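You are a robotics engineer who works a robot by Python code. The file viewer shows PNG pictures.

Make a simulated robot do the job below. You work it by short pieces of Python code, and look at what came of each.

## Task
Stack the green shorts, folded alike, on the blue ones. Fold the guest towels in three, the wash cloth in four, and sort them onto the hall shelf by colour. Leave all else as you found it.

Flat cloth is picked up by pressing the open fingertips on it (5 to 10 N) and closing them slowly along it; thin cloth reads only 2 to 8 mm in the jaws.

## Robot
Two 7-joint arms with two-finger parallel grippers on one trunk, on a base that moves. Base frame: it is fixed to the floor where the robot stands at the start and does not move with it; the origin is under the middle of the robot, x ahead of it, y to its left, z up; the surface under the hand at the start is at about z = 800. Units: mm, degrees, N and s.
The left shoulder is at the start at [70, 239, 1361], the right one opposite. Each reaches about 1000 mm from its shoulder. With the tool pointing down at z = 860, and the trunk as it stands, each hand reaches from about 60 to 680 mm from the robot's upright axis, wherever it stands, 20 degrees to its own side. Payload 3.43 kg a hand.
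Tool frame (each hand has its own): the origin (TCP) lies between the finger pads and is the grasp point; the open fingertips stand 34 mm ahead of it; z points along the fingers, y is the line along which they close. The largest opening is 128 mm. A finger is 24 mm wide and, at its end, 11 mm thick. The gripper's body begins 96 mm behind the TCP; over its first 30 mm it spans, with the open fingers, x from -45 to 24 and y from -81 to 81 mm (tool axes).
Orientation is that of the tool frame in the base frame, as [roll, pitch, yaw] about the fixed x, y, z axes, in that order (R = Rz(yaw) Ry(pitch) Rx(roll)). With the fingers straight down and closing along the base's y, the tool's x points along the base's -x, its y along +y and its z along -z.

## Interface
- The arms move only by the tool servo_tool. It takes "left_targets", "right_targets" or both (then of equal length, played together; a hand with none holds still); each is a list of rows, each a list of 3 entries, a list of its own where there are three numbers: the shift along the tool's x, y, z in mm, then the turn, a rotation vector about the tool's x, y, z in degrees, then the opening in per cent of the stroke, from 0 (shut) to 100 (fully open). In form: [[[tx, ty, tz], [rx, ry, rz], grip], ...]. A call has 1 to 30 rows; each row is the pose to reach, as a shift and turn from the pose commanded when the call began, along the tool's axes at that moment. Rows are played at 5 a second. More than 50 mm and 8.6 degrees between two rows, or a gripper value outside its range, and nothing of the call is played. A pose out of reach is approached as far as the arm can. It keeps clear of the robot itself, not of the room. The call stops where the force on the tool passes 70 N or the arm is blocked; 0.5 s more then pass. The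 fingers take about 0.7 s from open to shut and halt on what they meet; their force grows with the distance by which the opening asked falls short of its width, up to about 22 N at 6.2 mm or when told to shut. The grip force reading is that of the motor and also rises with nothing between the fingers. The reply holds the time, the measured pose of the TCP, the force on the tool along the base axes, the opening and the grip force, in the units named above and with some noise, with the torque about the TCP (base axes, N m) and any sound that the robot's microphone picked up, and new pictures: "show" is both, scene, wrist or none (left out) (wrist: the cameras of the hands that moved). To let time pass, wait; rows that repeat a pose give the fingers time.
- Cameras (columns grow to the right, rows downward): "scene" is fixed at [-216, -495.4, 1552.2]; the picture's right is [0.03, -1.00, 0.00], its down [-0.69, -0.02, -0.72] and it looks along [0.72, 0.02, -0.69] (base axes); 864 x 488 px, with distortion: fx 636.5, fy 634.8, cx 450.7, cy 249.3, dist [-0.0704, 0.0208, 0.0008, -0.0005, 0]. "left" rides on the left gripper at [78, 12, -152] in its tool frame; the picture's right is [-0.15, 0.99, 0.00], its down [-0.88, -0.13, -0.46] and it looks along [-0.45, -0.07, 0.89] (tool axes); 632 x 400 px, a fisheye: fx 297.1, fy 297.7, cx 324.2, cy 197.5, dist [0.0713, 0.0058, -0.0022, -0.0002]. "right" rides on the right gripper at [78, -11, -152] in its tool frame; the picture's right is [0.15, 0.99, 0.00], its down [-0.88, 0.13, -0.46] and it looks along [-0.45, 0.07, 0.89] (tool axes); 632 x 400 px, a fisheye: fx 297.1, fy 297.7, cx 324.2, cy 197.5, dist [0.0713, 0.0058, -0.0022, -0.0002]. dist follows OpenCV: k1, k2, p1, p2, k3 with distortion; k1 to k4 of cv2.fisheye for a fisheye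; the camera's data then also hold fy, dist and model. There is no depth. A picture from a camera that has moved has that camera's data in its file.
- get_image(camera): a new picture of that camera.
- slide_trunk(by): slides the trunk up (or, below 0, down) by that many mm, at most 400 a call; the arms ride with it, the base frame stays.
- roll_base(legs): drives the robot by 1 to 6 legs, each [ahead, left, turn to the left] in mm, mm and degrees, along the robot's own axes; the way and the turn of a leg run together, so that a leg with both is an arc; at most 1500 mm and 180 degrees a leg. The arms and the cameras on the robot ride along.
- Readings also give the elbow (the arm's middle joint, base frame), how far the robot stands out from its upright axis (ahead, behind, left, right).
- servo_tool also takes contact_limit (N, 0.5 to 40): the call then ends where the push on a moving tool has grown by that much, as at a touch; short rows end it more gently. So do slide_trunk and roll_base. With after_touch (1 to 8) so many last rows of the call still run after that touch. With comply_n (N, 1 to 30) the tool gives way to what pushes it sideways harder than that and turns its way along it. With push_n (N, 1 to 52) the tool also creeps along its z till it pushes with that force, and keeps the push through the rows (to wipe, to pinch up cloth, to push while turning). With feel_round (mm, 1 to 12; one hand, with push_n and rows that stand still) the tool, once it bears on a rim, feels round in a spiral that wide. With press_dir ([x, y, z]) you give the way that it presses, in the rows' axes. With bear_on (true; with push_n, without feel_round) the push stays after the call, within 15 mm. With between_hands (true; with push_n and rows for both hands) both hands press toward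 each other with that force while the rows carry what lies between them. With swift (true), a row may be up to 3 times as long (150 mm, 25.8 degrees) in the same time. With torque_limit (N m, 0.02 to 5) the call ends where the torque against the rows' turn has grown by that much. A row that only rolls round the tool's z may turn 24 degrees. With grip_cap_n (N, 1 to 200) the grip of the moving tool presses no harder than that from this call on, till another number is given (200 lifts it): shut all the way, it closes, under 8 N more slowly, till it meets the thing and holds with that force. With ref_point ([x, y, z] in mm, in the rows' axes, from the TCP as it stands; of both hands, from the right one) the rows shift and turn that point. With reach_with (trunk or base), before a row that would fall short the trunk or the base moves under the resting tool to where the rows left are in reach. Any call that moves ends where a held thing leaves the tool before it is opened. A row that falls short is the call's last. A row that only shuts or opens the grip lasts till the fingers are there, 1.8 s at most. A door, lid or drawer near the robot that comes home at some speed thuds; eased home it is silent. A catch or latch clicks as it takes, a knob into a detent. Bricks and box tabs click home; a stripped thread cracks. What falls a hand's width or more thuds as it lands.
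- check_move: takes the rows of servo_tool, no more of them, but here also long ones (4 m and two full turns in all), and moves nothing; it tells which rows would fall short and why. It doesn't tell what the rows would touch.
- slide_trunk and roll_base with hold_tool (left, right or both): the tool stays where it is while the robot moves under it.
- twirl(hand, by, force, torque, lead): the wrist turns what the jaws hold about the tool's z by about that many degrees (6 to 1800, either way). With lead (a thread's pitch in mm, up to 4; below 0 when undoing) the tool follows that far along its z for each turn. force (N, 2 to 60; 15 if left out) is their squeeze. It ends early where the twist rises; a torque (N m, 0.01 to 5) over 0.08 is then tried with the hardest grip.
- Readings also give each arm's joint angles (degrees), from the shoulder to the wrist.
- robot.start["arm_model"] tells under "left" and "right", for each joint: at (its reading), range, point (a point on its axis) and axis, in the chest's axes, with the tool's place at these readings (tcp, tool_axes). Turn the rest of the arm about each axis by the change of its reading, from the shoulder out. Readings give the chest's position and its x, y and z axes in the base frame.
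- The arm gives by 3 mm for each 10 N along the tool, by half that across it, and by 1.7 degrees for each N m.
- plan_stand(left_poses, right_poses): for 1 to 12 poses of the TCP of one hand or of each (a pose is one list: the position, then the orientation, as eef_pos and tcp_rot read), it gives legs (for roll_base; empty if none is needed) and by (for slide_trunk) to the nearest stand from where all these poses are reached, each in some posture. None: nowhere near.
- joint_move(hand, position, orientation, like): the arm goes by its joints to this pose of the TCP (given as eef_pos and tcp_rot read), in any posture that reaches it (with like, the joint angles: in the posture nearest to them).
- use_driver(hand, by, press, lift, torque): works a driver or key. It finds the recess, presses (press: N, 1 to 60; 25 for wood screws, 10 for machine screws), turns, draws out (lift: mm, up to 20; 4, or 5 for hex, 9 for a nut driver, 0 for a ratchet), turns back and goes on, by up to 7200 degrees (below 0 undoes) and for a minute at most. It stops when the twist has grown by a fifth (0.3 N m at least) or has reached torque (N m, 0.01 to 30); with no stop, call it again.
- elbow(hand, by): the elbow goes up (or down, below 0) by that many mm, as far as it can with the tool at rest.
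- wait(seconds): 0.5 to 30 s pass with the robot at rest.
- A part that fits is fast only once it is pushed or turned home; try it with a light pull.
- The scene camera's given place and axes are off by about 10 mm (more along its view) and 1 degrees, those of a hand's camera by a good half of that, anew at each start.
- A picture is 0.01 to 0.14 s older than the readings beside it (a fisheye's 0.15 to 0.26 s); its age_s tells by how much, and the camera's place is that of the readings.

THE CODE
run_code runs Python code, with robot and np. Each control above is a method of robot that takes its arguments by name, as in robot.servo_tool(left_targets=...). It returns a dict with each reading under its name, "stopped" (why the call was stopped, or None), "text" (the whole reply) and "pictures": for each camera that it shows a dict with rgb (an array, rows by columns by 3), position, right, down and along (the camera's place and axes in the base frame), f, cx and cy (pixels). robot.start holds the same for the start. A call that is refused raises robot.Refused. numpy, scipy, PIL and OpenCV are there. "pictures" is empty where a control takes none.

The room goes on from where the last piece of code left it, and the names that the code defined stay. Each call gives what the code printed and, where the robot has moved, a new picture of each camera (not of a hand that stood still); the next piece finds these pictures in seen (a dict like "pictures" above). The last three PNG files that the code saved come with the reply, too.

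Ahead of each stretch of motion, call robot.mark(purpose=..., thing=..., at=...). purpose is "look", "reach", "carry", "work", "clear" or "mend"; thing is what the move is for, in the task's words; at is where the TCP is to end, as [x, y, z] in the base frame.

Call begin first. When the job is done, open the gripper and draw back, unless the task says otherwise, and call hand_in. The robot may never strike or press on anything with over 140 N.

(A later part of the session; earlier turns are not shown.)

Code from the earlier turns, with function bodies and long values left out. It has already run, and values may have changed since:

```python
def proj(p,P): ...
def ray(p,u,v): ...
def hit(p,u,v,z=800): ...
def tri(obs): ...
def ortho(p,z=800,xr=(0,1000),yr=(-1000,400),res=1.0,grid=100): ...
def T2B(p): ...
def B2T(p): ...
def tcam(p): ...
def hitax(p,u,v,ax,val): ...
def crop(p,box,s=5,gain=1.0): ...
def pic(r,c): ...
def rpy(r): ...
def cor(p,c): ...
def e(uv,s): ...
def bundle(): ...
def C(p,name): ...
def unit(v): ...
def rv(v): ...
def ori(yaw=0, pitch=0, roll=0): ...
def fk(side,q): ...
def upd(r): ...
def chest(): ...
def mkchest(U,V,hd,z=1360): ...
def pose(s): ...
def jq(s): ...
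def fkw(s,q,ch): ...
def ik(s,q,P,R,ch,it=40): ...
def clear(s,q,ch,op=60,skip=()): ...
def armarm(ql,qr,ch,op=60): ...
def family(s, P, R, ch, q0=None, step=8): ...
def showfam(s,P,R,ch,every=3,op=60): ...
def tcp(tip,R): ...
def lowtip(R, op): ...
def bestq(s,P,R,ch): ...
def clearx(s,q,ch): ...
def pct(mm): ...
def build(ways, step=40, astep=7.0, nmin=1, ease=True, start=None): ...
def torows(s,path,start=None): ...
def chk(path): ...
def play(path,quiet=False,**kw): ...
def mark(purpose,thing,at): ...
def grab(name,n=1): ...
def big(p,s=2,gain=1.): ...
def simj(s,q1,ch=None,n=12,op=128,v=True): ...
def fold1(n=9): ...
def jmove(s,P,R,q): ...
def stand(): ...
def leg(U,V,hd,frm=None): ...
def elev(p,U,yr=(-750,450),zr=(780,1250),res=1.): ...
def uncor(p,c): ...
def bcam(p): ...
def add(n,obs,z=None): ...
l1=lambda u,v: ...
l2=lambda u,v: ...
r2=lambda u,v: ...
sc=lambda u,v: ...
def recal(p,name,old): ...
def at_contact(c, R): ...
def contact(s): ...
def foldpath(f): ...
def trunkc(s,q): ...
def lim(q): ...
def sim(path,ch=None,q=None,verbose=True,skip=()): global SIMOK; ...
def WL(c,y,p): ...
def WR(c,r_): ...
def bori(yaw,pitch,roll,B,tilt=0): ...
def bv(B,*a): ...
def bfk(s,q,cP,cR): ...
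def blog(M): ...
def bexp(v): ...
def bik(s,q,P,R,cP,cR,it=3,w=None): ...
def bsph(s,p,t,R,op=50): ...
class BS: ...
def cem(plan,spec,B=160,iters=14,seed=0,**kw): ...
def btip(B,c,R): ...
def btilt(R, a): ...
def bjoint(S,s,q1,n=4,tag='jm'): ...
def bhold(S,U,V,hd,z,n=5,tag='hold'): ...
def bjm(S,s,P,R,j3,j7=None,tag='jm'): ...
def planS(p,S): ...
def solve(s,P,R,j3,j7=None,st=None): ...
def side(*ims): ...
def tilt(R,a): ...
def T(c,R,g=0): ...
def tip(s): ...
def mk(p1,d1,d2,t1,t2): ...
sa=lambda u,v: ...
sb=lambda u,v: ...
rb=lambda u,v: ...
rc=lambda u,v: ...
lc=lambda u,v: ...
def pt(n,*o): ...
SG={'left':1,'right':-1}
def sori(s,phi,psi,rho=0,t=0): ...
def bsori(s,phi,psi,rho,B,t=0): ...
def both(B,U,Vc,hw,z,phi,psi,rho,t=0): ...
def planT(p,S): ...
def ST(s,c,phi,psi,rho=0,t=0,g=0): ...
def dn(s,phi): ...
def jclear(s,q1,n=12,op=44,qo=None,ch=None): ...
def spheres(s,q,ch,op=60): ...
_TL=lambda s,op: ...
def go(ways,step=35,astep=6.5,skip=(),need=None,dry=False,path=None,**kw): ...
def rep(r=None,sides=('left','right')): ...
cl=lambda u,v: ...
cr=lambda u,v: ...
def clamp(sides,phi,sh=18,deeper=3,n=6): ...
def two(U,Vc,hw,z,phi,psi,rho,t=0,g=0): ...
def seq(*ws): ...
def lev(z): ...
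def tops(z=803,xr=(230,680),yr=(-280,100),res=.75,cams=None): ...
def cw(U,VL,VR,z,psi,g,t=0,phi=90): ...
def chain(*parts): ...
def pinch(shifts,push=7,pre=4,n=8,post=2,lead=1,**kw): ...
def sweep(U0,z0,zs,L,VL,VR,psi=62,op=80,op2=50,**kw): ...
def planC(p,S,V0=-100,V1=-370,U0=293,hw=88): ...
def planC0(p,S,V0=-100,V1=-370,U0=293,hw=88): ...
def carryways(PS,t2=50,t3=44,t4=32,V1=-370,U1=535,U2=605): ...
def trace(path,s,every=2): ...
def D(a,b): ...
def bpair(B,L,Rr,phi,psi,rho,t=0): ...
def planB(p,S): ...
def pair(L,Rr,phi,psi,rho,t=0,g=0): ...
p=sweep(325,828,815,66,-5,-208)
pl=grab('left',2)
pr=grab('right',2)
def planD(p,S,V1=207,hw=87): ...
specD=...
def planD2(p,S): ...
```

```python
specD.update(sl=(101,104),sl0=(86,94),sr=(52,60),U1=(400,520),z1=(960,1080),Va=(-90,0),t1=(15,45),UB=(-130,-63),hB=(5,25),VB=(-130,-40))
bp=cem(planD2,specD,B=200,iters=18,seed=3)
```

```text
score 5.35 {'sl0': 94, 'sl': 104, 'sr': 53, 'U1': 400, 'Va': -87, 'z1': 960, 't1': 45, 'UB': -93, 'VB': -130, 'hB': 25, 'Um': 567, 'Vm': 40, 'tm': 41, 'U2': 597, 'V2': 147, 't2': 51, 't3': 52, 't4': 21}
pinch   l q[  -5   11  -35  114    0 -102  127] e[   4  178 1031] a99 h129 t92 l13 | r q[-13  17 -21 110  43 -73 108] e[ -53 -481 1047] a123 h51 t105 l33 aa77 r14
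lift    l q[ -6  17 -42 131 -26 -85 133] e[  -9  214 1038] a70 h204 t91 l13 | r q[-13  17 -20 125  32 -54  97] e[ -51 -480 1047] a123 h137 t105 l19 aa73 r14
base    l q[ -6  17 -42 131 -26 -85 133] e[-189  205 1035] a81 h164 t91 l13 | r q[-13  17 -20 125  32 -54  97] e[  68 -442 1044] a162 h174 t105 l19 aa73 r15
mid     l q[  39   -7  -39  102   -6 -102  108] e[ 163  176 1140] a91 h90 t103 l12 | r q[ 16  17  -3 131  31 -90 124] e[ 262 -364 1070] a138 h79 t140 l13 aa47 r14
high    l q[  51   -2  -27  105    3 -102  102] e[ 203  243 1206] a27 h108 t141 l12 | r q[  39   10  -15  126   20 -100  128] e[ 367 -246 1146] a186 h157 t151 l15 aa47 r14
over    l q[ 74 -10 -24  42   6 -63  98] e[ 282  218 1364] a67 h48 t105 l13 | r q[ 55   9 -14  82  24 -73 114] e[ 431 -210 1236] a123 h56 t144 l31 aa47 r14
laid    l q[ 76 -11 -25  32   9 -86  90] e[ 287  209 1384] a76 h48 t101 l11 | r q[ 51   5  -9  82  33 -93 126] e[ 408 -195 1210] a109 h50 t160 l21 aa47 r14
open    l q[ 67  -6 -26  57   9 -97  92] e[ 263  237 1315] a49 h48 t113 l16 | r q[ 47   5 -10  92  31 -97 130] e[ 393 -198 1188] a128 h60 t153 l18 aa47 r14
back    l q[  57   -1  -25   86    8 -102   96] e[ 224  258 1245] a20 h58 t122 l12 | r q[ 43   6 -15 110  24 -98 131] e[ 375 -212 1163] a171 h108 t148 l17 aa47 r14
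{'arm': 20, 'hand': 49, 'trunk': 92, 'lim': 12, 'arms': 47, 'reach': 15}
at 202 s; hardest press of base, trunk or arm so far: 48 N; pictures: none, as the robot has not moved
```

```python
specD.update(sl=(106,109),sl0=(82,86),sr=(50,56),U1=(400,480),z1=(940,1020),Va=(-100,0),t1=(25,45),UB=(-170,-63),hB=(5,28),VB=(-200,-100),U2=(560,605),V2=(80,180),Vm=(0,100))
BS.NEED.update(arm=55,lim=15)
bp=cem(planD,specD,B=200,iters=22,seed=4)
```

```text
score 1.9 {'sl0': 82, 'sl': 109, 'sr': 50, 'U1': 433, 'Va': -100, 'z1': 941, 't1': 45, 'UB': -104, 'VB': -200, 'hB': 22, 'Um': 570, 'Vm': 0, 'tm': 53, 'U2': 602, 'V2': 158, 't2': 52, 't3': 55, 't4': 26}
pinch   l q[ -8  14 -27 116  13 -93 122] e[ -18  203 1036] a82 h126 t102 l21 | r q[-13  17 -20 109  48 -71 105] e[ -54 -485 1049] a119 h43 t107 l35 aa128 r14
lift    l q[ -9  16 -30 127  -9 -69 123] e[ -22  212 1039] a73 h183 t106 l17 | r q[ -9  18 -18 117  43 -51  90] e[ -23 -490 1046] a114 h109 t111 l26 aa124 r14
base    l q[ -9  16 -30 127  -9 -69 123] e[-194  133 1035] a153 h190 t106 l17 | r q[ -9  18 -18 117  43 -51  90] e[  70 -517 1043] a86 h148 t111 l26 aa124 r15
mid     l q[ 32  -3 -36 107 -17 -90 110] e[ 122  107 1105] a161 h97 t102 l19 | r q[ 14  11  -7 127  24 -76 112] e[ 211 -414 1054] a124 h84 t117 l17 aa47 r14
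high    l q[ 51   4 -20 102   1 -98  97] e[ 193  202 1204] a67 h113 t158 l17 | r q[ 41  -3 -17 113  13 -91 120] e[ 325 -246 1153] a219 h150 t119 l19 aa47 r14
over    l q[ 73  -4 -20  41   1 -58  97] e[ 277  170 1359] a114 h64 t120 l18 | r q[ 59  -2 -13  67  21 -62 107] e[ 402 -227 1262] a139 h57 t120 l21 aa47 r14
laid    l q[ 72  -4 -22  40   4 -83  88] e[ 275  172 1351] a113 h56 t121 l17 | r q[ 54  -5  -9  71  25 -83 120] e[ 375 -216 1228] a124 h44 t111 l17 aa47 r14
open    l q[ 64   0 -22  61   4 -92  89] e[ 248  194 1294] a88 h64 t130 l22 | r q[ 49  -6 -11  82  23 -86 123] e[ 355 -217 1202] a144 h54 t128 l17 aa47 r14
back    l q[ 54   4 -20  87   4 -96  93] e[ 206  211 1228] a59 h74 t137 l19 | r q[ 44  -5 -16 100  16 -87 123] e[ 331 -228 1168] a189 h102 t119 l17 aa47 r14
{'arm': 60, 'hand': 44, 'trunk': 92, 'lim': 17, 'arms': 47, 'reach': 15}
at 202 s; hardest press of base, trunk or arm so far: 48 N; pictures: none, as the robot has not moved
```

```python
PS=D(82,52); tt=D(4,8); opx=D(56,64); far=D(299,281); Vt=D(-3,-184)
def pinchpose(far,Vt,PS,tt,opx,zfar):
    out={}
    for s in SG:
        R=sori(s,90,PS[s],180,tt[s]); a=np.radians(tt[s])
        c=np.array([far[s]-opx[s]/2*np.cos(a),Vt[s],zfar-opx[s]/2*np.sin(a)+12*abs(R[2,0])])
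        out[s]=(tcp(c,R),R,pct(opx[s]))
    return out
wa=pinchpose(D(300,292),D(-9,-191),D(70,58),D(2,4),D(54,58),827)
wb=pinchpose(far,Vt,PS,tt,opx,817)
mark('reach','folded blue towel',wb['left'][0])
r=go(seq(wa,wb),step=7,astep=5,need=dict(clear=0))
mark('work','folded blue towel',wb['left'][0]+[26,0,0])
r=pinch({s:[(opx[s]/2-2)*np.cos(np.radians(tt[s])),0,(opx[s]/2-2)*np.sin(np.radians(tt[s]))+1] for s in SG},push=7,n=7,pre=4,post=3)
pl=grab('left',2); pr=grab('right',2)
side(crop(pl,(190,0,400,280),3,1.3),crop(pr,(270,0,480,280),3,1.3)).save('a.png')
```

```text
sim left 7 rows err 0 clear (53, 'lwall', 'elbow', 0) trunk 104 lim 20 q [ -9.  15. -28. 119.  13. -95. 123.] elb [ -33.  210. 1038.]
 sim right 7 rows err 0 clear (57, 'stack', 'body', 6) trunk 104 lim 28 q [-17.  18. -21. 114.  43. -70. 107.] elb [ -88. -489. 1055.]
 arms (128, 'cam', 'cam', 6)
left tcp [268.5   1.6 849.3] tip [270.8  -3.1 815.7] F [ 0.4 -0.4 -0.1] op 55.7 gf 0.1 q [-10.  15. -27. 119.  13. -96. 122.] elb [ -38.  209. 1035.] (76, 'lwall', 'elbow')
right tcp [ 244.1 -205.5  845.4] tip [ 248.  -184.6  818.8] F [-0.2 -0.5 -0.5] op 63.8 gf 0.1 q [-18.  18. -21. 115.  42. -70. 107.] elb [ -89. -489. 1054.] (61, 'stack', 'body')
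left tcp [294.4   3.5 844.6] tip [296.6  -1.3 811. ] F [-2.7 -1.7  5.5] op 7.1 gf 19.6 q [ -7.  14. -26. 116.  15. -95. 121.] elb [ -16.  202. 1033.] (81, 'lwall', 'elbow')
right tcp [ 274.8 -200.3  840.4] tip [ 278.8 -179.3  814. ] F [-2.5  2.5  6.1] op 10.8 gf 20.8 q [-14.  17. -21. 111.  43. -70. 107.] elb [ -62. -482. 1048.] (54, 'stack', 'body')
at 207 s; hardest press of base, trunk or arm so far: 48 N; pictures: scene, right, left, a.png
```

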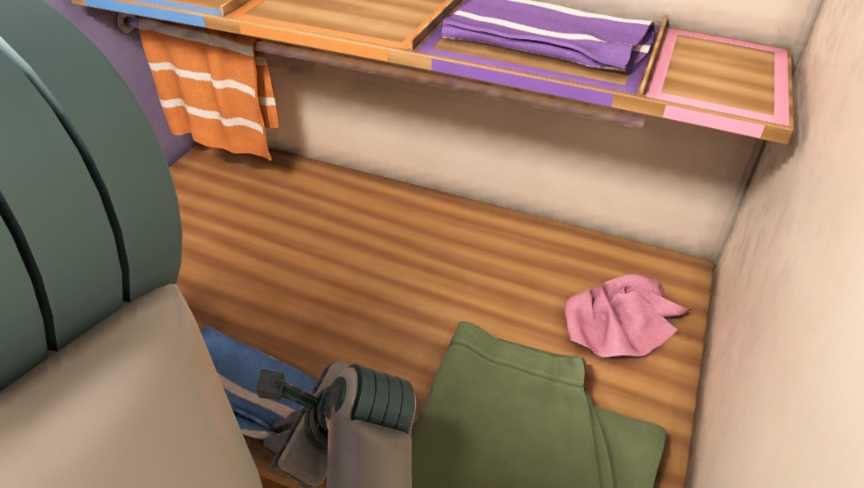

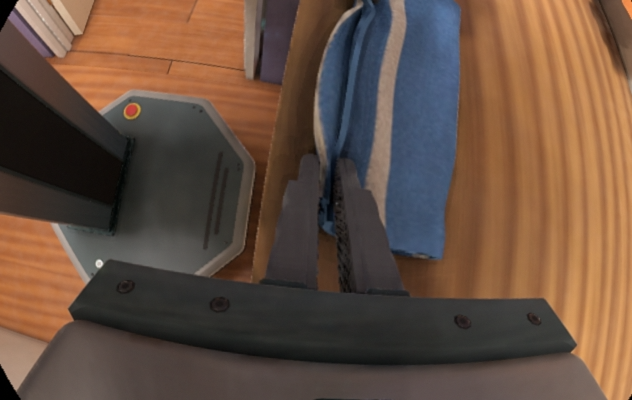

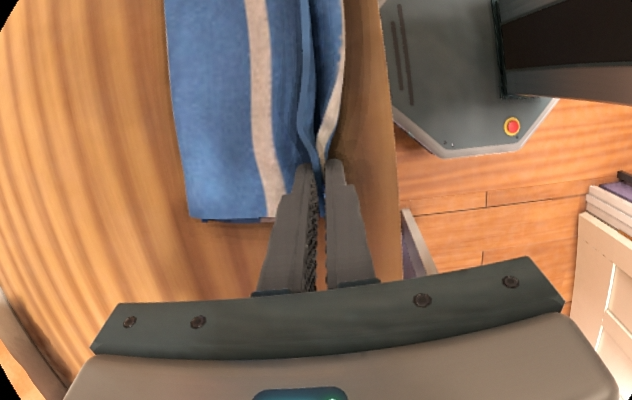

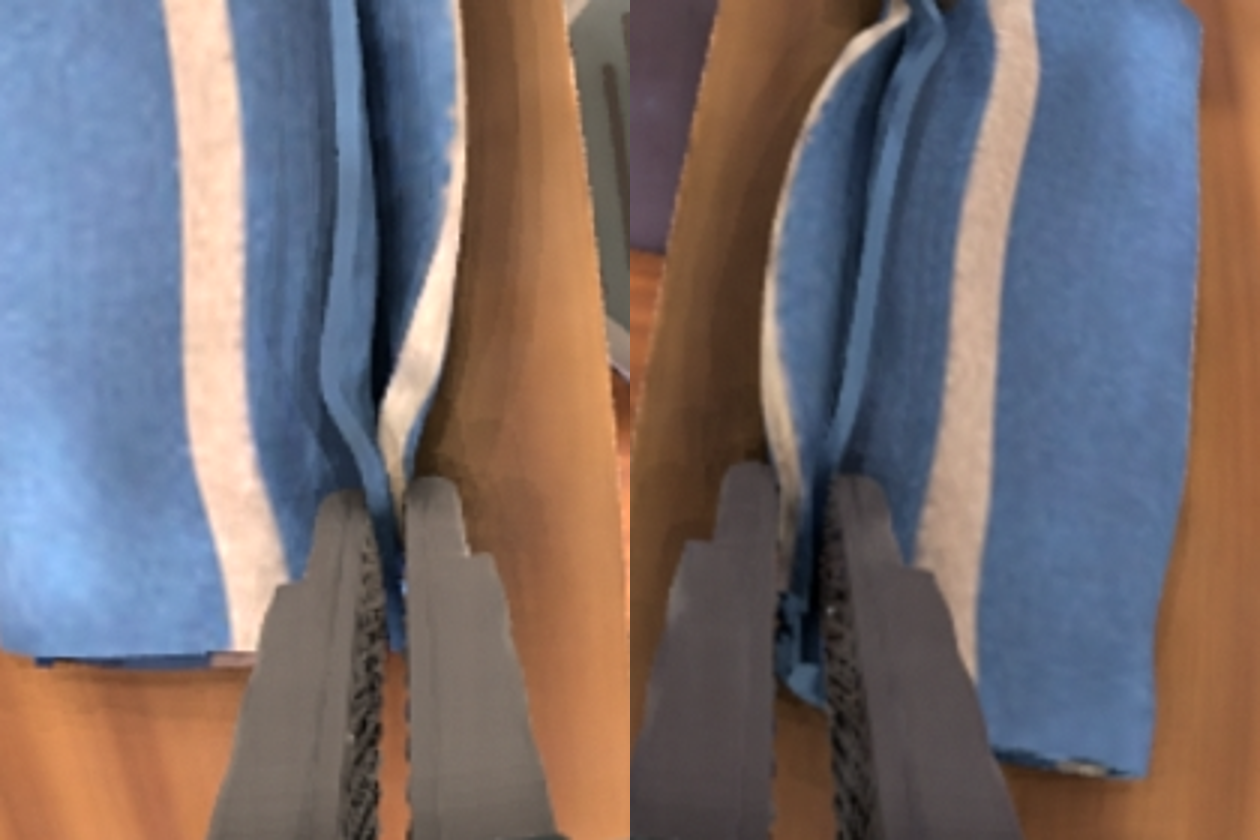

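```python
hw=90
a=[two(D(325,315),-92,hw,885,90,PS,180,18),two(433,-97,hw,955,90,PS,180,42)]
mark('carry','folded blue towel',tcp([712,297,1208],sori('left',90,109,180,26)))
r=go(seq(*a),step=30,need=dict(lim=13))
lg=leg(-104,-195,22); print(lg)
r=robot.roll_base(legs=[lg]); upd(r); rep(r); print(stand())
```

```text
sim left 8 rows err 0 clear (67, 'casing', 'elbow', 7) trunk 103 lim 13 q [ -5.  16. -29. 129.  -5. -76. 122.] elb [  -4.  215. 1037.]
 sim right 8 rows err 0 clear (65, 'stack', 'body', 0) trunk 107 lim 21 q [ -6.  18. -19. 120.  39. -58.  97.] elb [ -12. -488. 1044.]
 arms (123, 'cam', 'cam', 7)
left tcp [410.2  -0.7 979. ] tip [432.7  -5.2 953.9] F [-0.  -1.4 -0.9] op 6.3 gf 17.7 q [ -6.  16. -28. 129.  -5. -76. 121.] elb [  -9.  211. 1040.] (71, 'casing', 'elbow')
right tcp [ 416.9 -208.5  972.4] tip [ 434.6 -187.6  952.3] F [ 0.1  0.3 -0.5] op 10.1 gf 17.9 q [ -6.  18. -19. 120.  38. -58.  97.] elb [ -12. -486. 1042.] (118, 'rwall', 'elbow')
[-51.1, -56.9, 22.2]
left tcp [288.1 104.3 979.9] tip [310.7 108.8 954.9] F [ 0.2 -0.3  1.1] op 6.3 gf 17.4 q [ -6.  16. -28. 129.  -5. -76. 121.] elb [-182.  144. 1035.] (143, 'lwall', 'elbow')
right tcp [369.1 -84.8 972.7] tip [377.8 -58.7 952.7] F [-1.2  0.  -0.3] op 10.0 gf 18.7 q [ -7.  17. -19. 120.  38. -58.  97.] elb [  79. -504. 1039.] (100, 'rwall', 'elbow')
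[-101.18164074 -190.0209872    22.        ]
at 211 s; hardest press of base, trunk or arm so far: 48 N; pictures: scene, right, left
```

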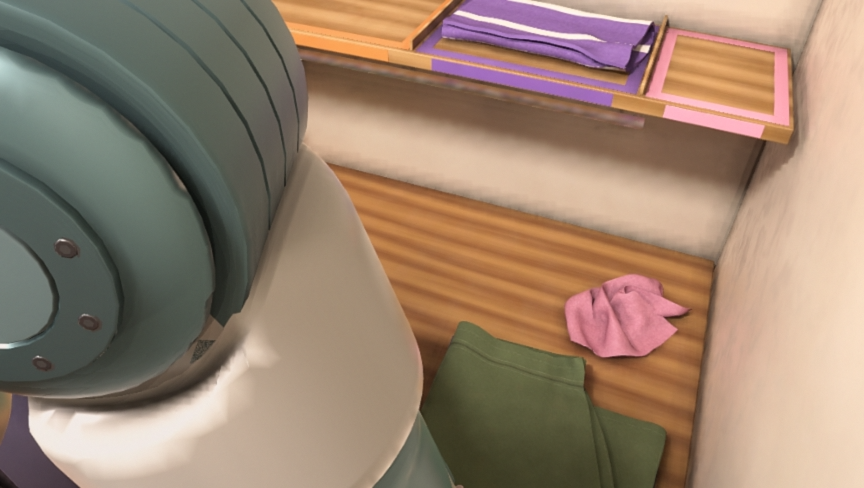

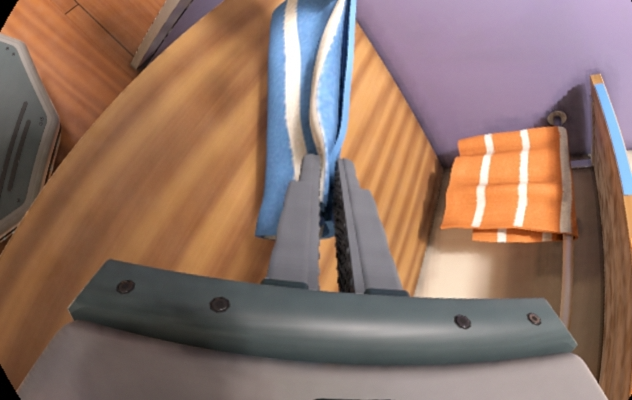

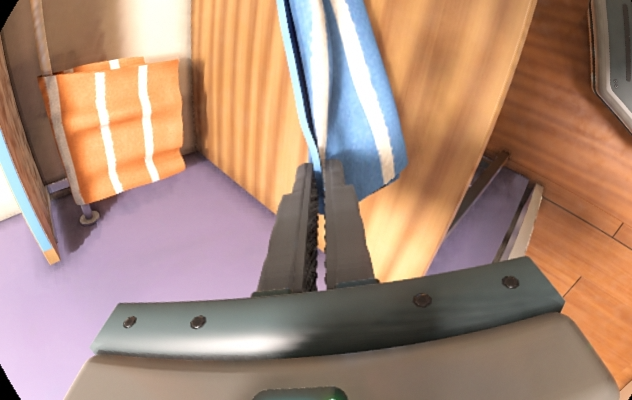

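```python
pl=grab('left',4); pr=grab('right',4); PO=(pl,pr)
side(crop(pl,(25,40,205,275),4),crop(pr,(430,60,632,260),4)).save('a.png')
P1=D(109,50); V1=207
cw_=[two(470,15,hw,1050,90,D(98,51),180,48),two(565,30,hw,1165,90,P1,180,53),two(595,130,hw,1305,90,P1,180,53),two(700,190,hw,1335,90,P1,180,55),two(806,V1,hw,1318,90,P1,180,53)]
b=[two(792,V1,hw,1290,90,P1,180,47),two(765,V1,hw,1254,90,P1,180,39),two(735,V1,hw,1224,90,P1,180,31),two(708,V1,hw,1208,90,P1,180,26)]
p=chain((seq(*cw_),dict(step=42)),(seq(*b),dict(step=18))); sim(p)
```

```text
sim left 28 rows err 0 clear (14, 'shelf', 'finger', 27) trunk 106 lim 17 q [ 73.  -4. -24.  39.   5. -82.  89.] elb [ 269.  176. 1357.]
 sim right 28 rows err 0 clear (13, 'shelf', 'finger', 27) trunk 78 lim 16 q [ 53.  -5.  -8.  72.  25. -83. 119.] elb [ 369. -215. 1227.]
 arms (52, 'cam', 'cam', 8)
at 211 s; hardest press of base, trunk or arm so far: 48 N; pictures: a.png
```

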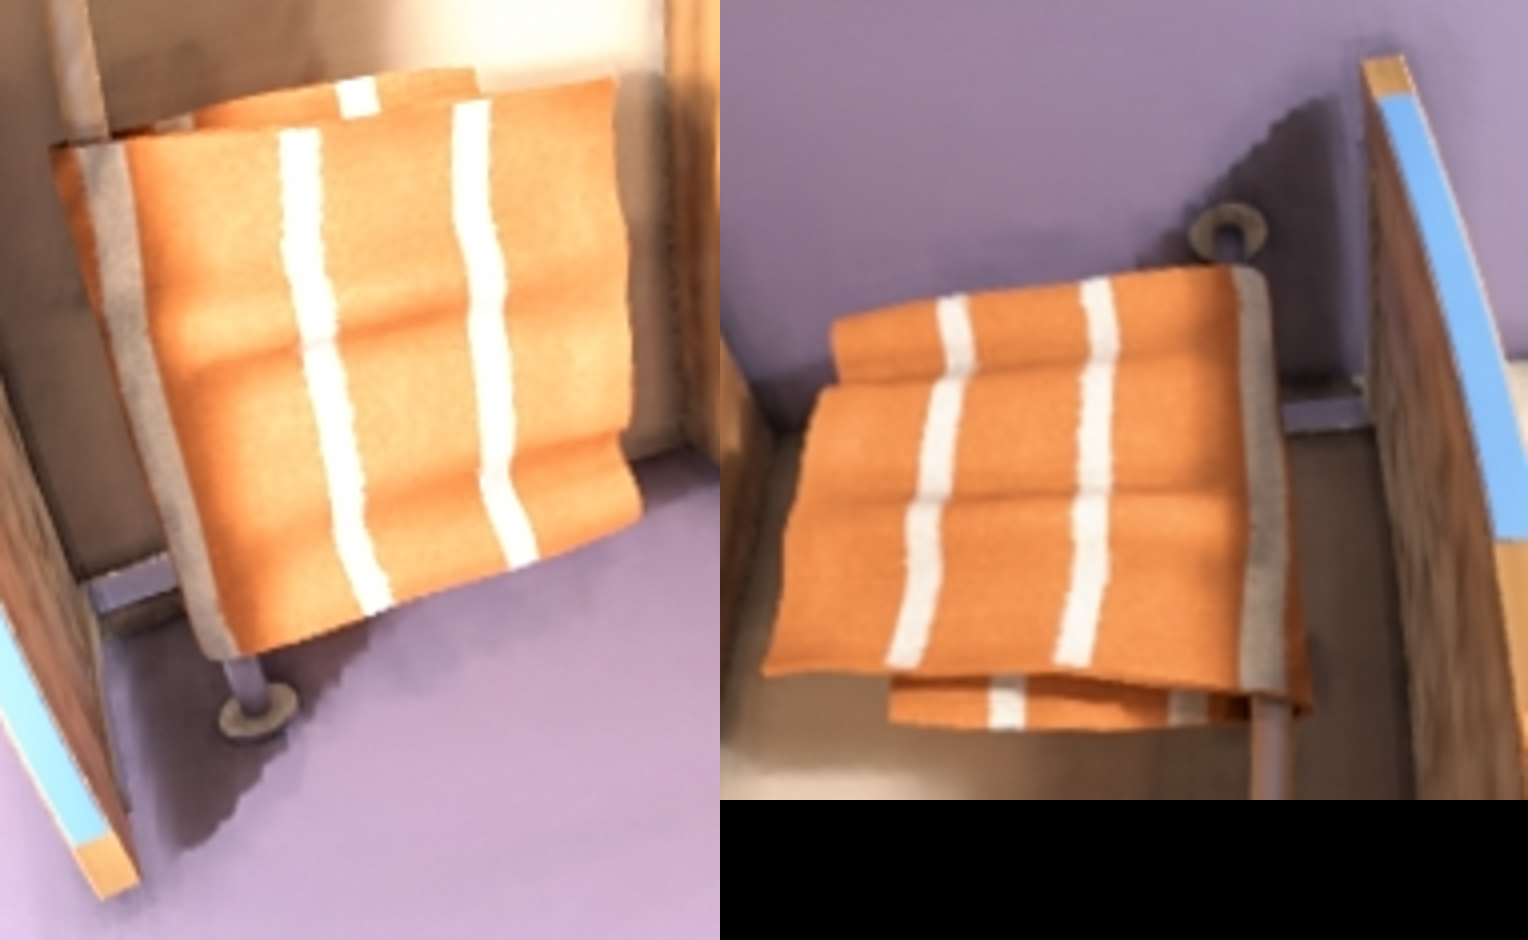

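```python
def Lp(x,y): return (pl,)+tuple(e((x,y),4)+[25,40])
def Rp(x,y): return (pr,)+tuple(e((x-720,y),4)+[430,60])
O={}
for n,a_,b_ in(('BR',(614,77),(762,674)),('BL',(643,518),(833,322)),('backBR',(472,68),(889,720)),('s1R',(472,100),(903,666)),('s2R',(299,128),(1073,665)),('s3R',(100,143),(1263,691)),('topR',(51,147),(1310,716)),('s3L',(220,658),(1245,266)),('flange',(259,713),(1228,232)),('shelfLtop',(102,900),(1402,55)),('shelfLbot',(141,881),(1361,60)),('backs1',(357,80),(1008,729))):
    O[n]=pt(n,Lp(*a_),Rp(*b_))
```

```text
BR [734.  97. 881.] 0.9
BL [744. 327. 882.] 0.6
backBR [764.  90. 935.] 1.4
s1R [728.  98. 948.] 0.7
s2R [ 728.   98. 1020.] 0.5
s3R [ 735.   89. 1095.] 0.7
topR [ 758.   90. 1114.] 0.7
s3L [ 735.  318. 1105.] 1.0
flange [ 757.  367. 1099.] 0.4
shelfLtop [ 656.  356. 1189.] 0.0
shelfLbot [ 652.  352. 1170.] 0.2
backs1 [768.  89. 987.] 0.5
at 211 s; hardest press of base, trunk or arm so far: 48 N; pictures: none, as the robot has not moved
```

```python
mark('carry','folded blue towel',b[-1]['left'][0])
r=go(seq(*cw_),step=42,need=dict(lim=13))
pl=grab('left',3); pr=grab('right',3)
tops(1187,(600,900),(20,400),.6,cams=(pl,pr))
side(elev(pl,828,(40,380),(1160,1350),.5),elev(pr,828,(40,380),(1160,1350),.5)).save('b.png')
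```

```text
sim left 19 rows err 0 clear (37, 'back', 'finger', 18) trunk 106 lim 17 q [ 77.  -5. -22.  35.   3. -57.  97.] elb [ 277.  170. 1387.]
 sim right 19 rows err 0 clear (35, 'back', 'finger', 18) trunk 78 lim 16 q [ 60.  -2. -11.  66.  22. -64. 106.] elb [ 400. -223. 1272.]
 arms (52, 'cam', 'cam', 8)
left tcp [ 779.3  287.8 1336.3] tip [ 805.1  298.8 1317.1] F [-0.9 -0.3  0. ] op 6.6 gf 17.9 q [ 74.  -4. -21.  42.   3. -61.  97.] elb [ 275.  178. 1367.] (40, 'back', 'finger')
right tcp [ 786.5   98.7 1330.5] tip [ 807.2  120.5 1314.6] F [0.1 0.4 0.1] op 9.9 gf 18.4 q [ 60.  -2. -11.  68.  20. -66. 107.] elb [ 396. -222. 1269.] (35, 'back', 'finger')
at 217 s; hardest press of base, trunk or arm so far: 48 N; pictures: scene, right, left, a.png, b.png
```

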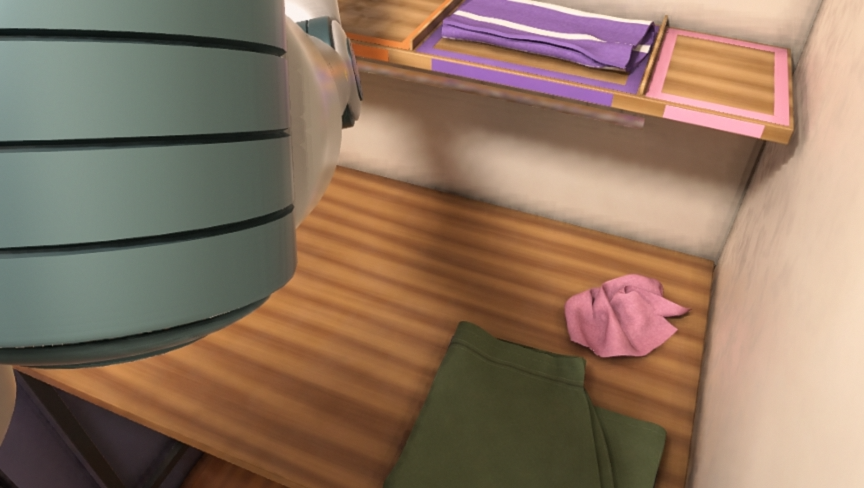

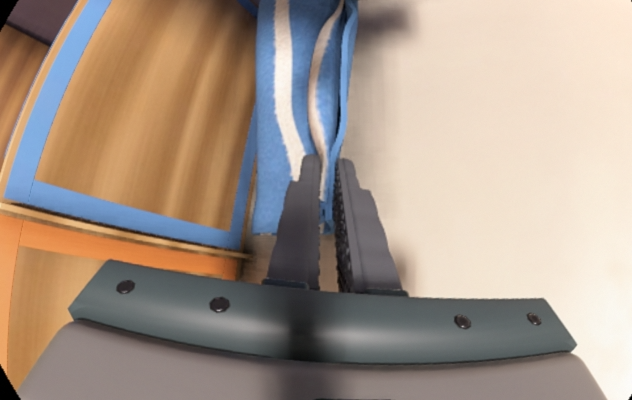

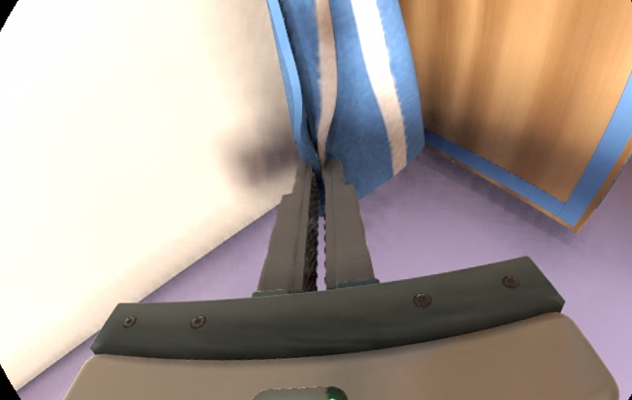

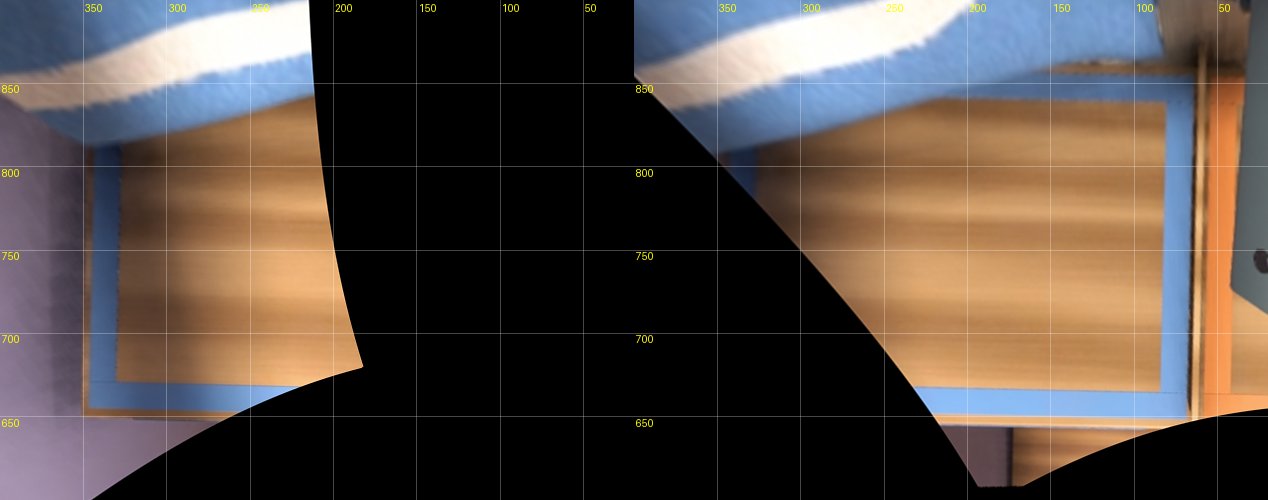

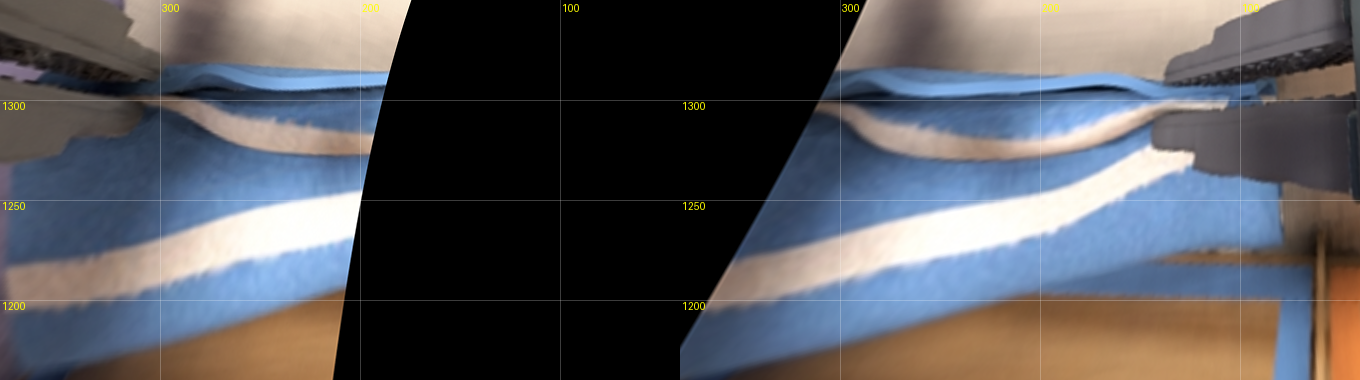

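```python
V1=206
b=[two(788,V1,hw,1290,90,P1,180,47),two(760,V1,hw,1262,90,D(107,51),180,40),two(732,V1,hw,1230,90,D(106,52),180,32),two(710,V1,hw,1208,90,D(105,52),180,26)]
mark('carry','folded blue towel',b[-1]['left'][0])
r=go(seq(*b),step=18,need=dict(lim=13,clear=8))
pl=grab('left',3); pr=grab('right',3)
tops(1197,(620,900),(20,400),.6,cams=(pl,pr))
```

```text
sim left 9 rows err 0 clear (15, 'shelf', 'finger', 8) trunk 674 lim 19 q [ 72.  -3. -22.  41.   8. -84.  87.] elb [ 272.  187. 1352.]
 sim right 9 rows err 0 clear (13, 'shelf', 'finger', 8) trunk 180 lim 18 q [ 54.  -5.  -8.  73.  23. -85. 120.] elb [ 372. -207. 1226.]
 arms (51, 'cam', 'cam', 0)
left tcp [ 695.3  285.3 1239.1] tip [ 709.7  294.3 1209.6] F [0.7 0.  2. ] op 6.5 gf 17.0 q [ 72.  -2. -21.  43.   7. -85.  87.] elb [ 268.  183. 1349.] (17, 'shelf', 'finger')
right tcp [ 701.4   94.7 1232.8] tip [ 713.1  115.8 1208.8] F [-0.  -0.9  1. ] op 9.6 gf 17.6 q [ 54.  -5.  -8.  74.  23. -85. 120.] elb [ 369. -209. 1230.] (14, 'shelf', 'finger')
at 219 s; hardest press of base, trunk or arm so far: 48 N; pictures: scene, right, left, a.png
```

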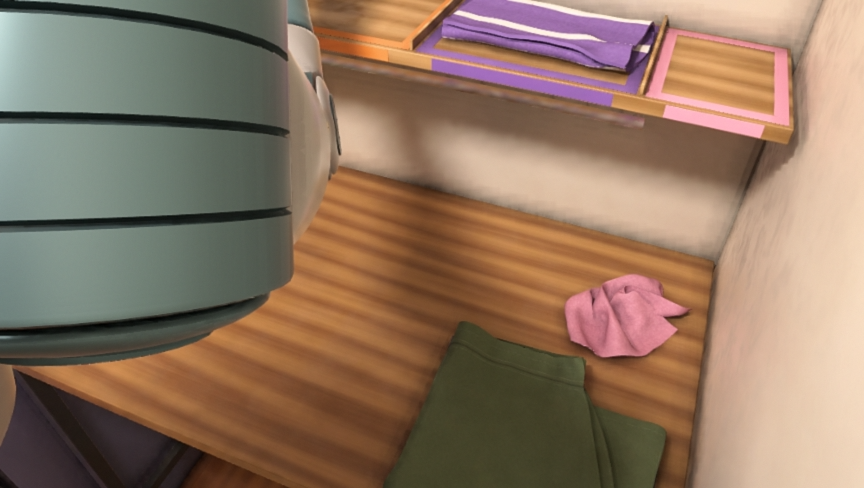

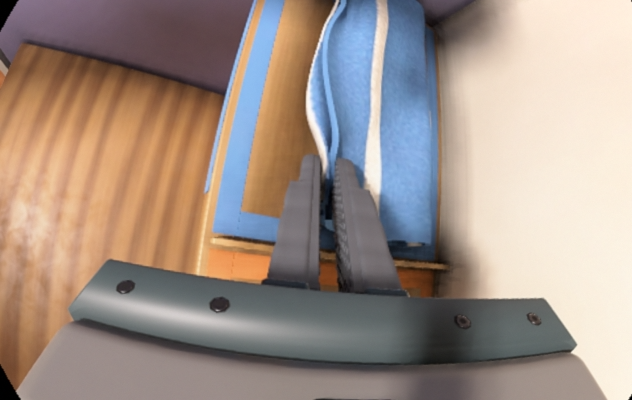

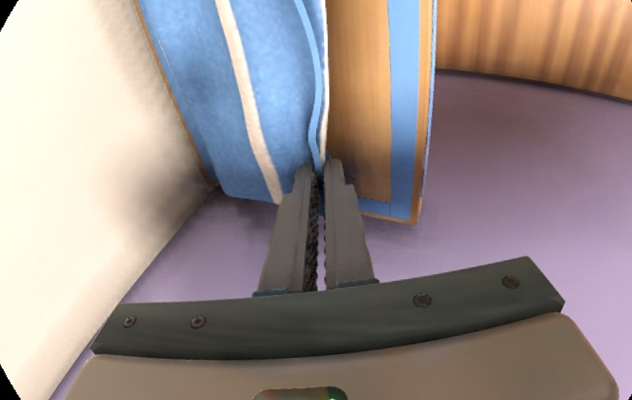

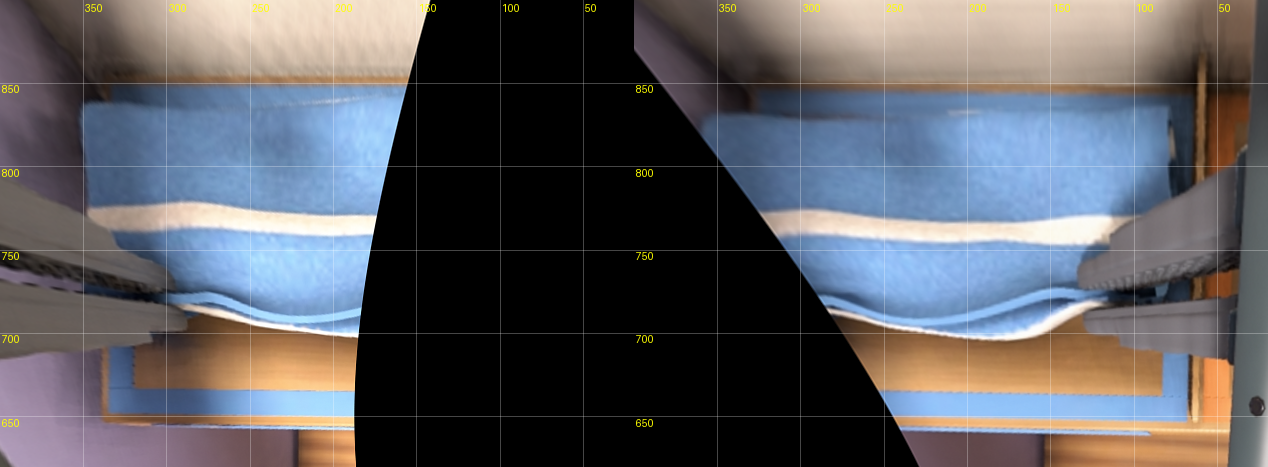

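```python
P2=D(105,52)
c=[two(698,V1,hw,1214,90,P2,180,26,g=pct(36)),two(675,V1,hw,1220,90,P2,180,30,g=pct(38)),two(636,V1-14,hw+2,1260,90,D(107,50),180,45,g=pct(40))]
p=chain((seq(c[0]),dict(step=4,ease=False)),(seq(*c[1:]),dict(step=16)))
mark('clear','folded blue towel',c[2]['left'][0])
r=go(None,path=p,need=dict(clear=8,lim=13))
pl=grab('left',3); pr=grab('right',3)
tops(1202,(620,900),(20,400),.6,cams=(pl,pr))
```

```text
sim left 12 rows err 0 clear (13, 'shelf', 'finger', 3) trunk 211 lim 20 q [ 53.   5. -19.  88.   5. -92.  93.] elb [ 199.  216. 1220.]
 sim right 12 rows err 0 clear (11, 'shelf', 'finger', 3) trunk 119 lim 17 q [ 42.  -4. -15. 102.  15. -86. 120.] elb [ 325. -232. 1157.]
 arms (52, 'cam', 'cam', 0)
left tcp [ 612.9  275.8 1283.4] tip [ 635.8  285.5 1260.3] F [-0.6 -0.6  0.5] op 40.5 gf 0.1 q [ 54.   6. -20.  89.   7. -93.  94.] elb [ 194.  221. 1225.] (45, 'casing', 'elbow')
right tcp [ 613.7   79.2 1277.3] tip [ 632.3  101.  1259.1] F [-0.2  0.8  0.1] op 39.8 gf 0.1 q [ 42.  -4. -16. 103.  15. -86. 121.] elb [ 318. -234. 1154.] (57, 'shelf', 'finger')
at 222 s; hardest press of base, trunk or arm so far: 48 N; pictures: scene, right, left, a.png
```

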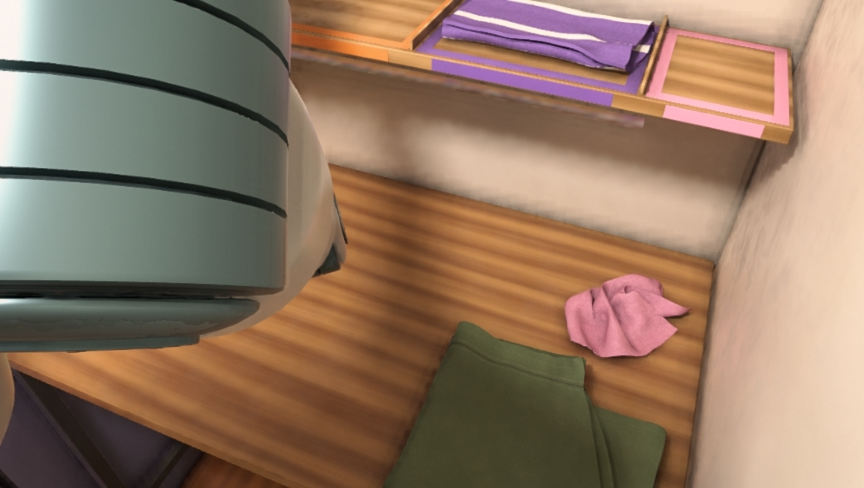

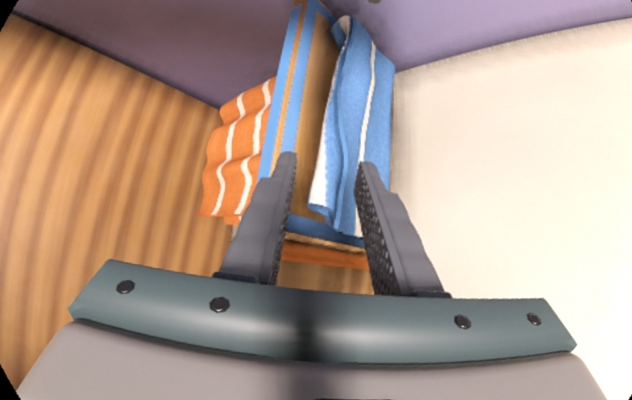

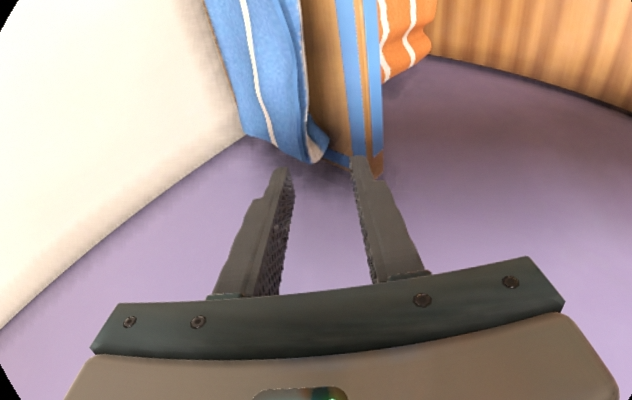

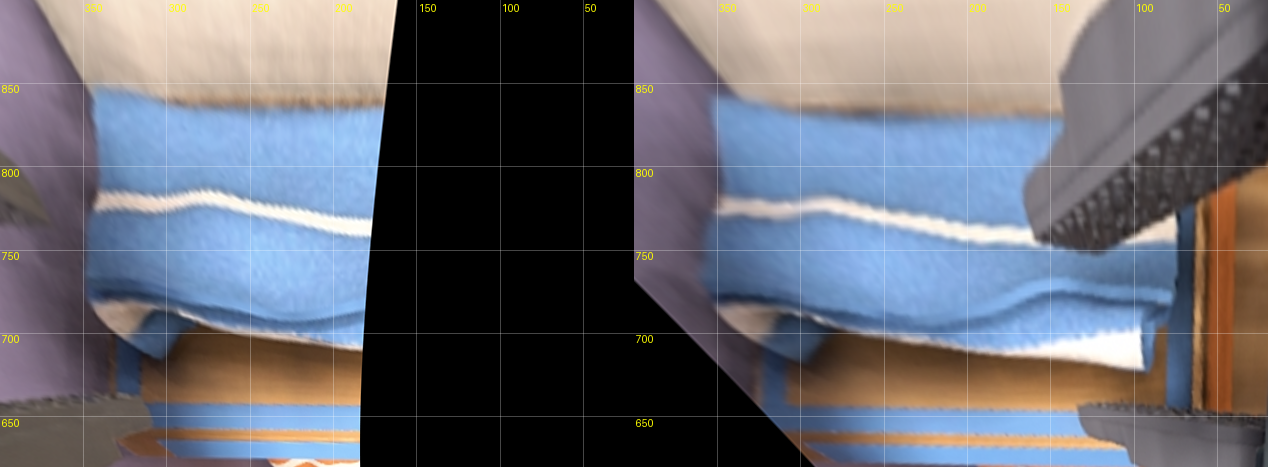

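```python
pl=grab('left',6); pr=grab('right',6)
side(crop(pl,(200,0,370,185),4,.95),crop(pr,(280,0,410,245),4,.95)).save('a.png')
side(crop(pl,(270,85,350,175),9,.95),crop(pr,(315,5,385,85),10,.95)).save('b.png')
```

```text
at 222 s; hardest press of base, trunk or arm so far: 48 N; pictures: a.png, b.png
```

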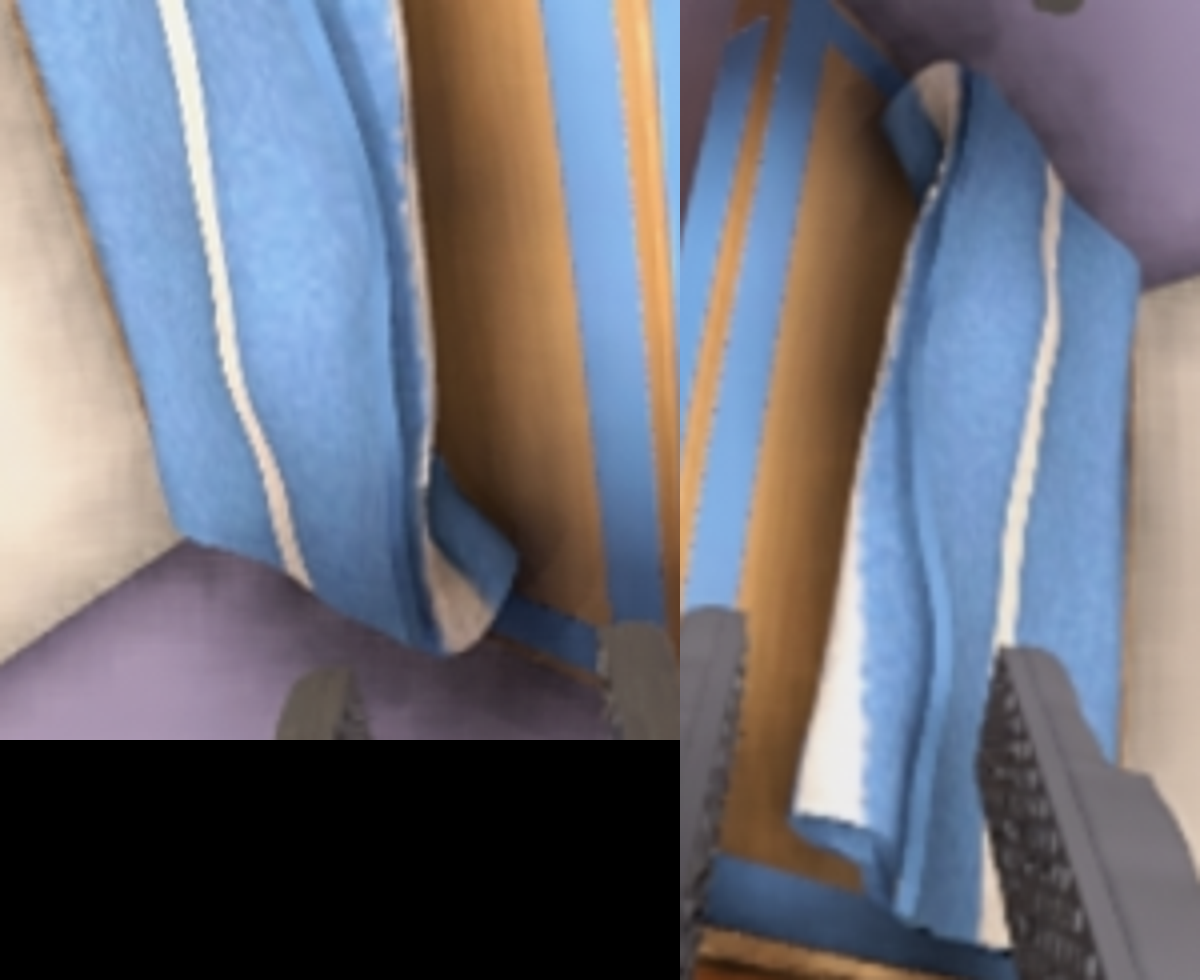

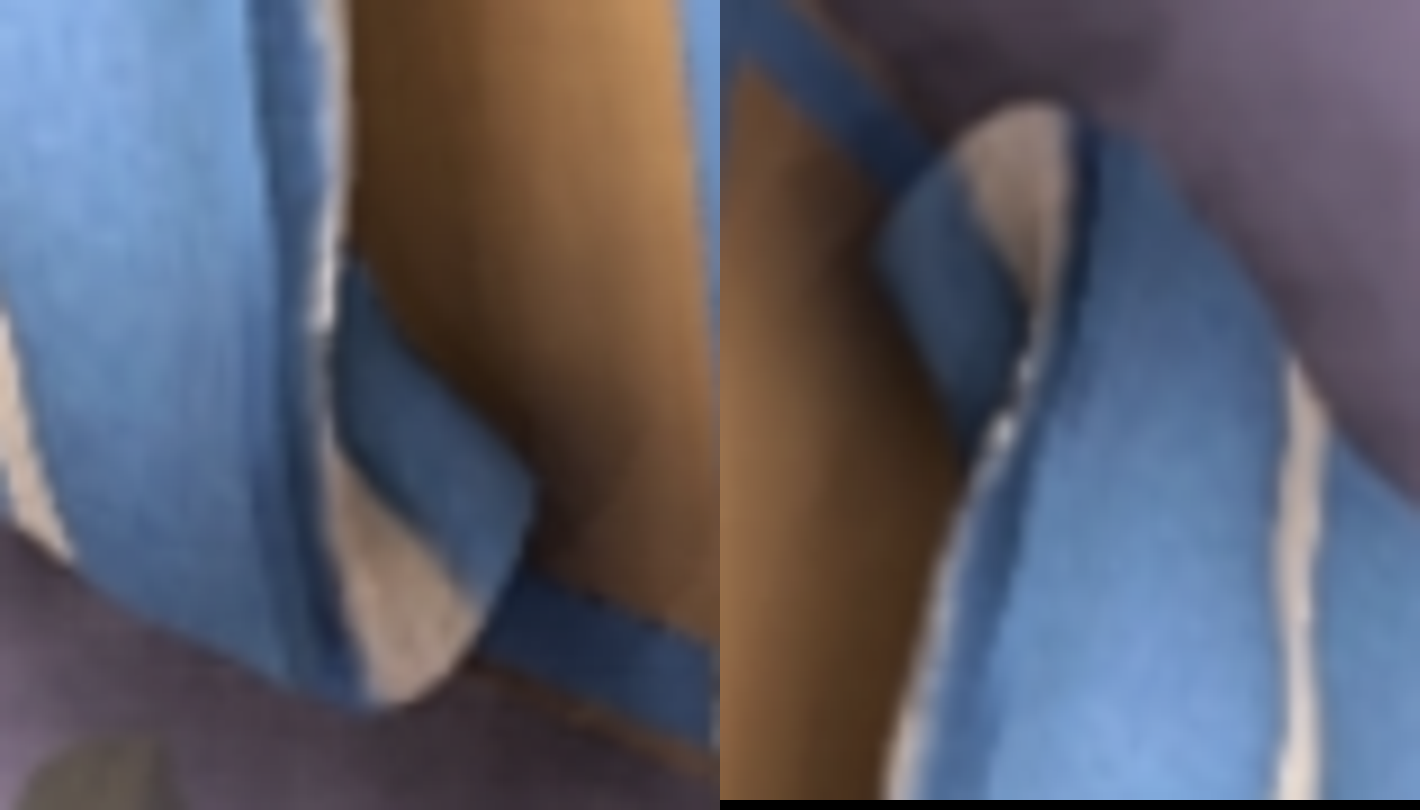

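```python
def La(x,y): return (pl,)+tuple(e((x,y),4)+[200,0])
def Ra(x,y): return (pr,)+tuple(e((x-680,y),4)+[280,0])
def Lb(x,y): return (pl,)+tuple(e((x,y),9)+[270,85])
def Rb(x,y): return (pr,)+tuple(e((x-720,y),10)+[315,5])
print(pl['position'].round(),pr['position'].round())
pt('pleat tip',Lb(535,485),Rb(878,245)); pt('stripe low',Lb(478,615),Rb(948,155)); pt('stripe high',Lb(368,708),Rb(1072,112)); pt('flap end',Lb(290,690),Rb(1135,140))
pt('mid stripe',Lb(72,560),Rb(1293,352)); pt('far left',La(186,536),Ra(1139,265)); pt('field corner',(pl,353,158),(pr,316,10))
for z in(1190,1200,1210,1220): print(z,hit(*Ra(793,825),z).round(),hit(*Ra(866,828),z).round(),hit(*Ra(903,915),z).round(),hit(*Ra(866,890),z).round())
```

```text
[ 516.  158. 1362.] [ 489.   43. 1382.]
pleat tip [ 692.  310. 1195.] 0.5
stripe low [ 693.  322. 1204.] 1.1
stripe high [ 701.  330. 1216.] 0.6
flap end [ 704.  324. 1223.] 0.6
mid stripe [ 745.  323. 1219.] 0.2
far left [ 816.  330. 1215.] 0.3
field corner [ 672.  331. 1186.] 0.5
1190 [ 691.   95. 1190.] [ 718.   99. 1190.] [ 737.   80. 1190.] [ 721.   84. 1190.]
1200 [ 681.   92. 1200.] [ 707.   97. 1200.] [ 724.   78. 1200.] [ 709.   82. 1200.]
1210 [ 670.   89. 1210.] [ 695.   94. 1210.] [ 711.   76. 1210.] [ 697.   80. 1210.]
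1220 [ 660.   87. 1220.] [ 683.   91. 1220.] [ 698.   74. 1220.] [ 685.   77. 1220.]
at 222 s; hardest press of base, trunk or arm so far: 48 N; pictures: none, as the robot has not moved
```

```python
R0=sori('left',90,105,180,26); cL=np.array([695.3,285.3,1239.1])+R0@[78,12,-152]
R1=sori('right',90,52,180,26); cR=np.array([701.4,94.7,1232.8])+R1@[78,-11,-152]
print(cL.round(),cR.round())
def two_rays(c1,U1,z1,c2,U2,z2):
    A=np.array([[U1-c1[0],-(U2-c2[0])],[z1-c1[2],-(z2-c2[2])]]); t=np.linalg.solve(A,[c2[0]-c1[0],c2[2]-c1[2]])
    return (c1[0]+t[0]*(U1-c1[0])).round(),(c1[2]+t[0]*(z1-c1[2])).round()
for n,c1,U1,c2,U2 in(('stripe V335',cL,768,pl['position'],778),('stripe V280',cL,770,pl['position'],780),('stripe V240',cL,765,pl['position'],773),('stripe V185',cL,763,pl['position'],763),
  ('far V340',cL,838,pl['position'],847),('far V280',cL,836,pl['position'],836),('far V200',cL,838,pl['position'],834),('stripe r V180',cR,760,pr['position'],759),('stripe r V290',cR,767,pr['position'],775)):
    print(n,two_rays(c1,U1,1197,c2,U2,1202))
```

```text
[ 629.  171. 1348.] [ 618.   63. 1379.]
stripe V335 (np.float64(745.0), np.float64(1222.0))
stripe V280 (np.float64(746.0), np.float64(1222.0))
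stripe V240 (np.float64(745.0), np.float64(1220.0))
stripe V185 (np.float64(753.0), np.float64(1209.0))
far V340 (np.float64(799.0), np.float64(1225.0))
far V280 (np.float64(814.0), np.float64(1213.0))
far V200 (np.float64(824.0), np.float64(1207.0))
stripe r V180 (np.float64(753.0), np.float64(1206.0))
stripe r V290 (np.float64(750.0), np.float64(1218.0))
at 222 s; hardest press of base, trunk or arm so far: 48 N; pictures: none, as the robot has not moved
```

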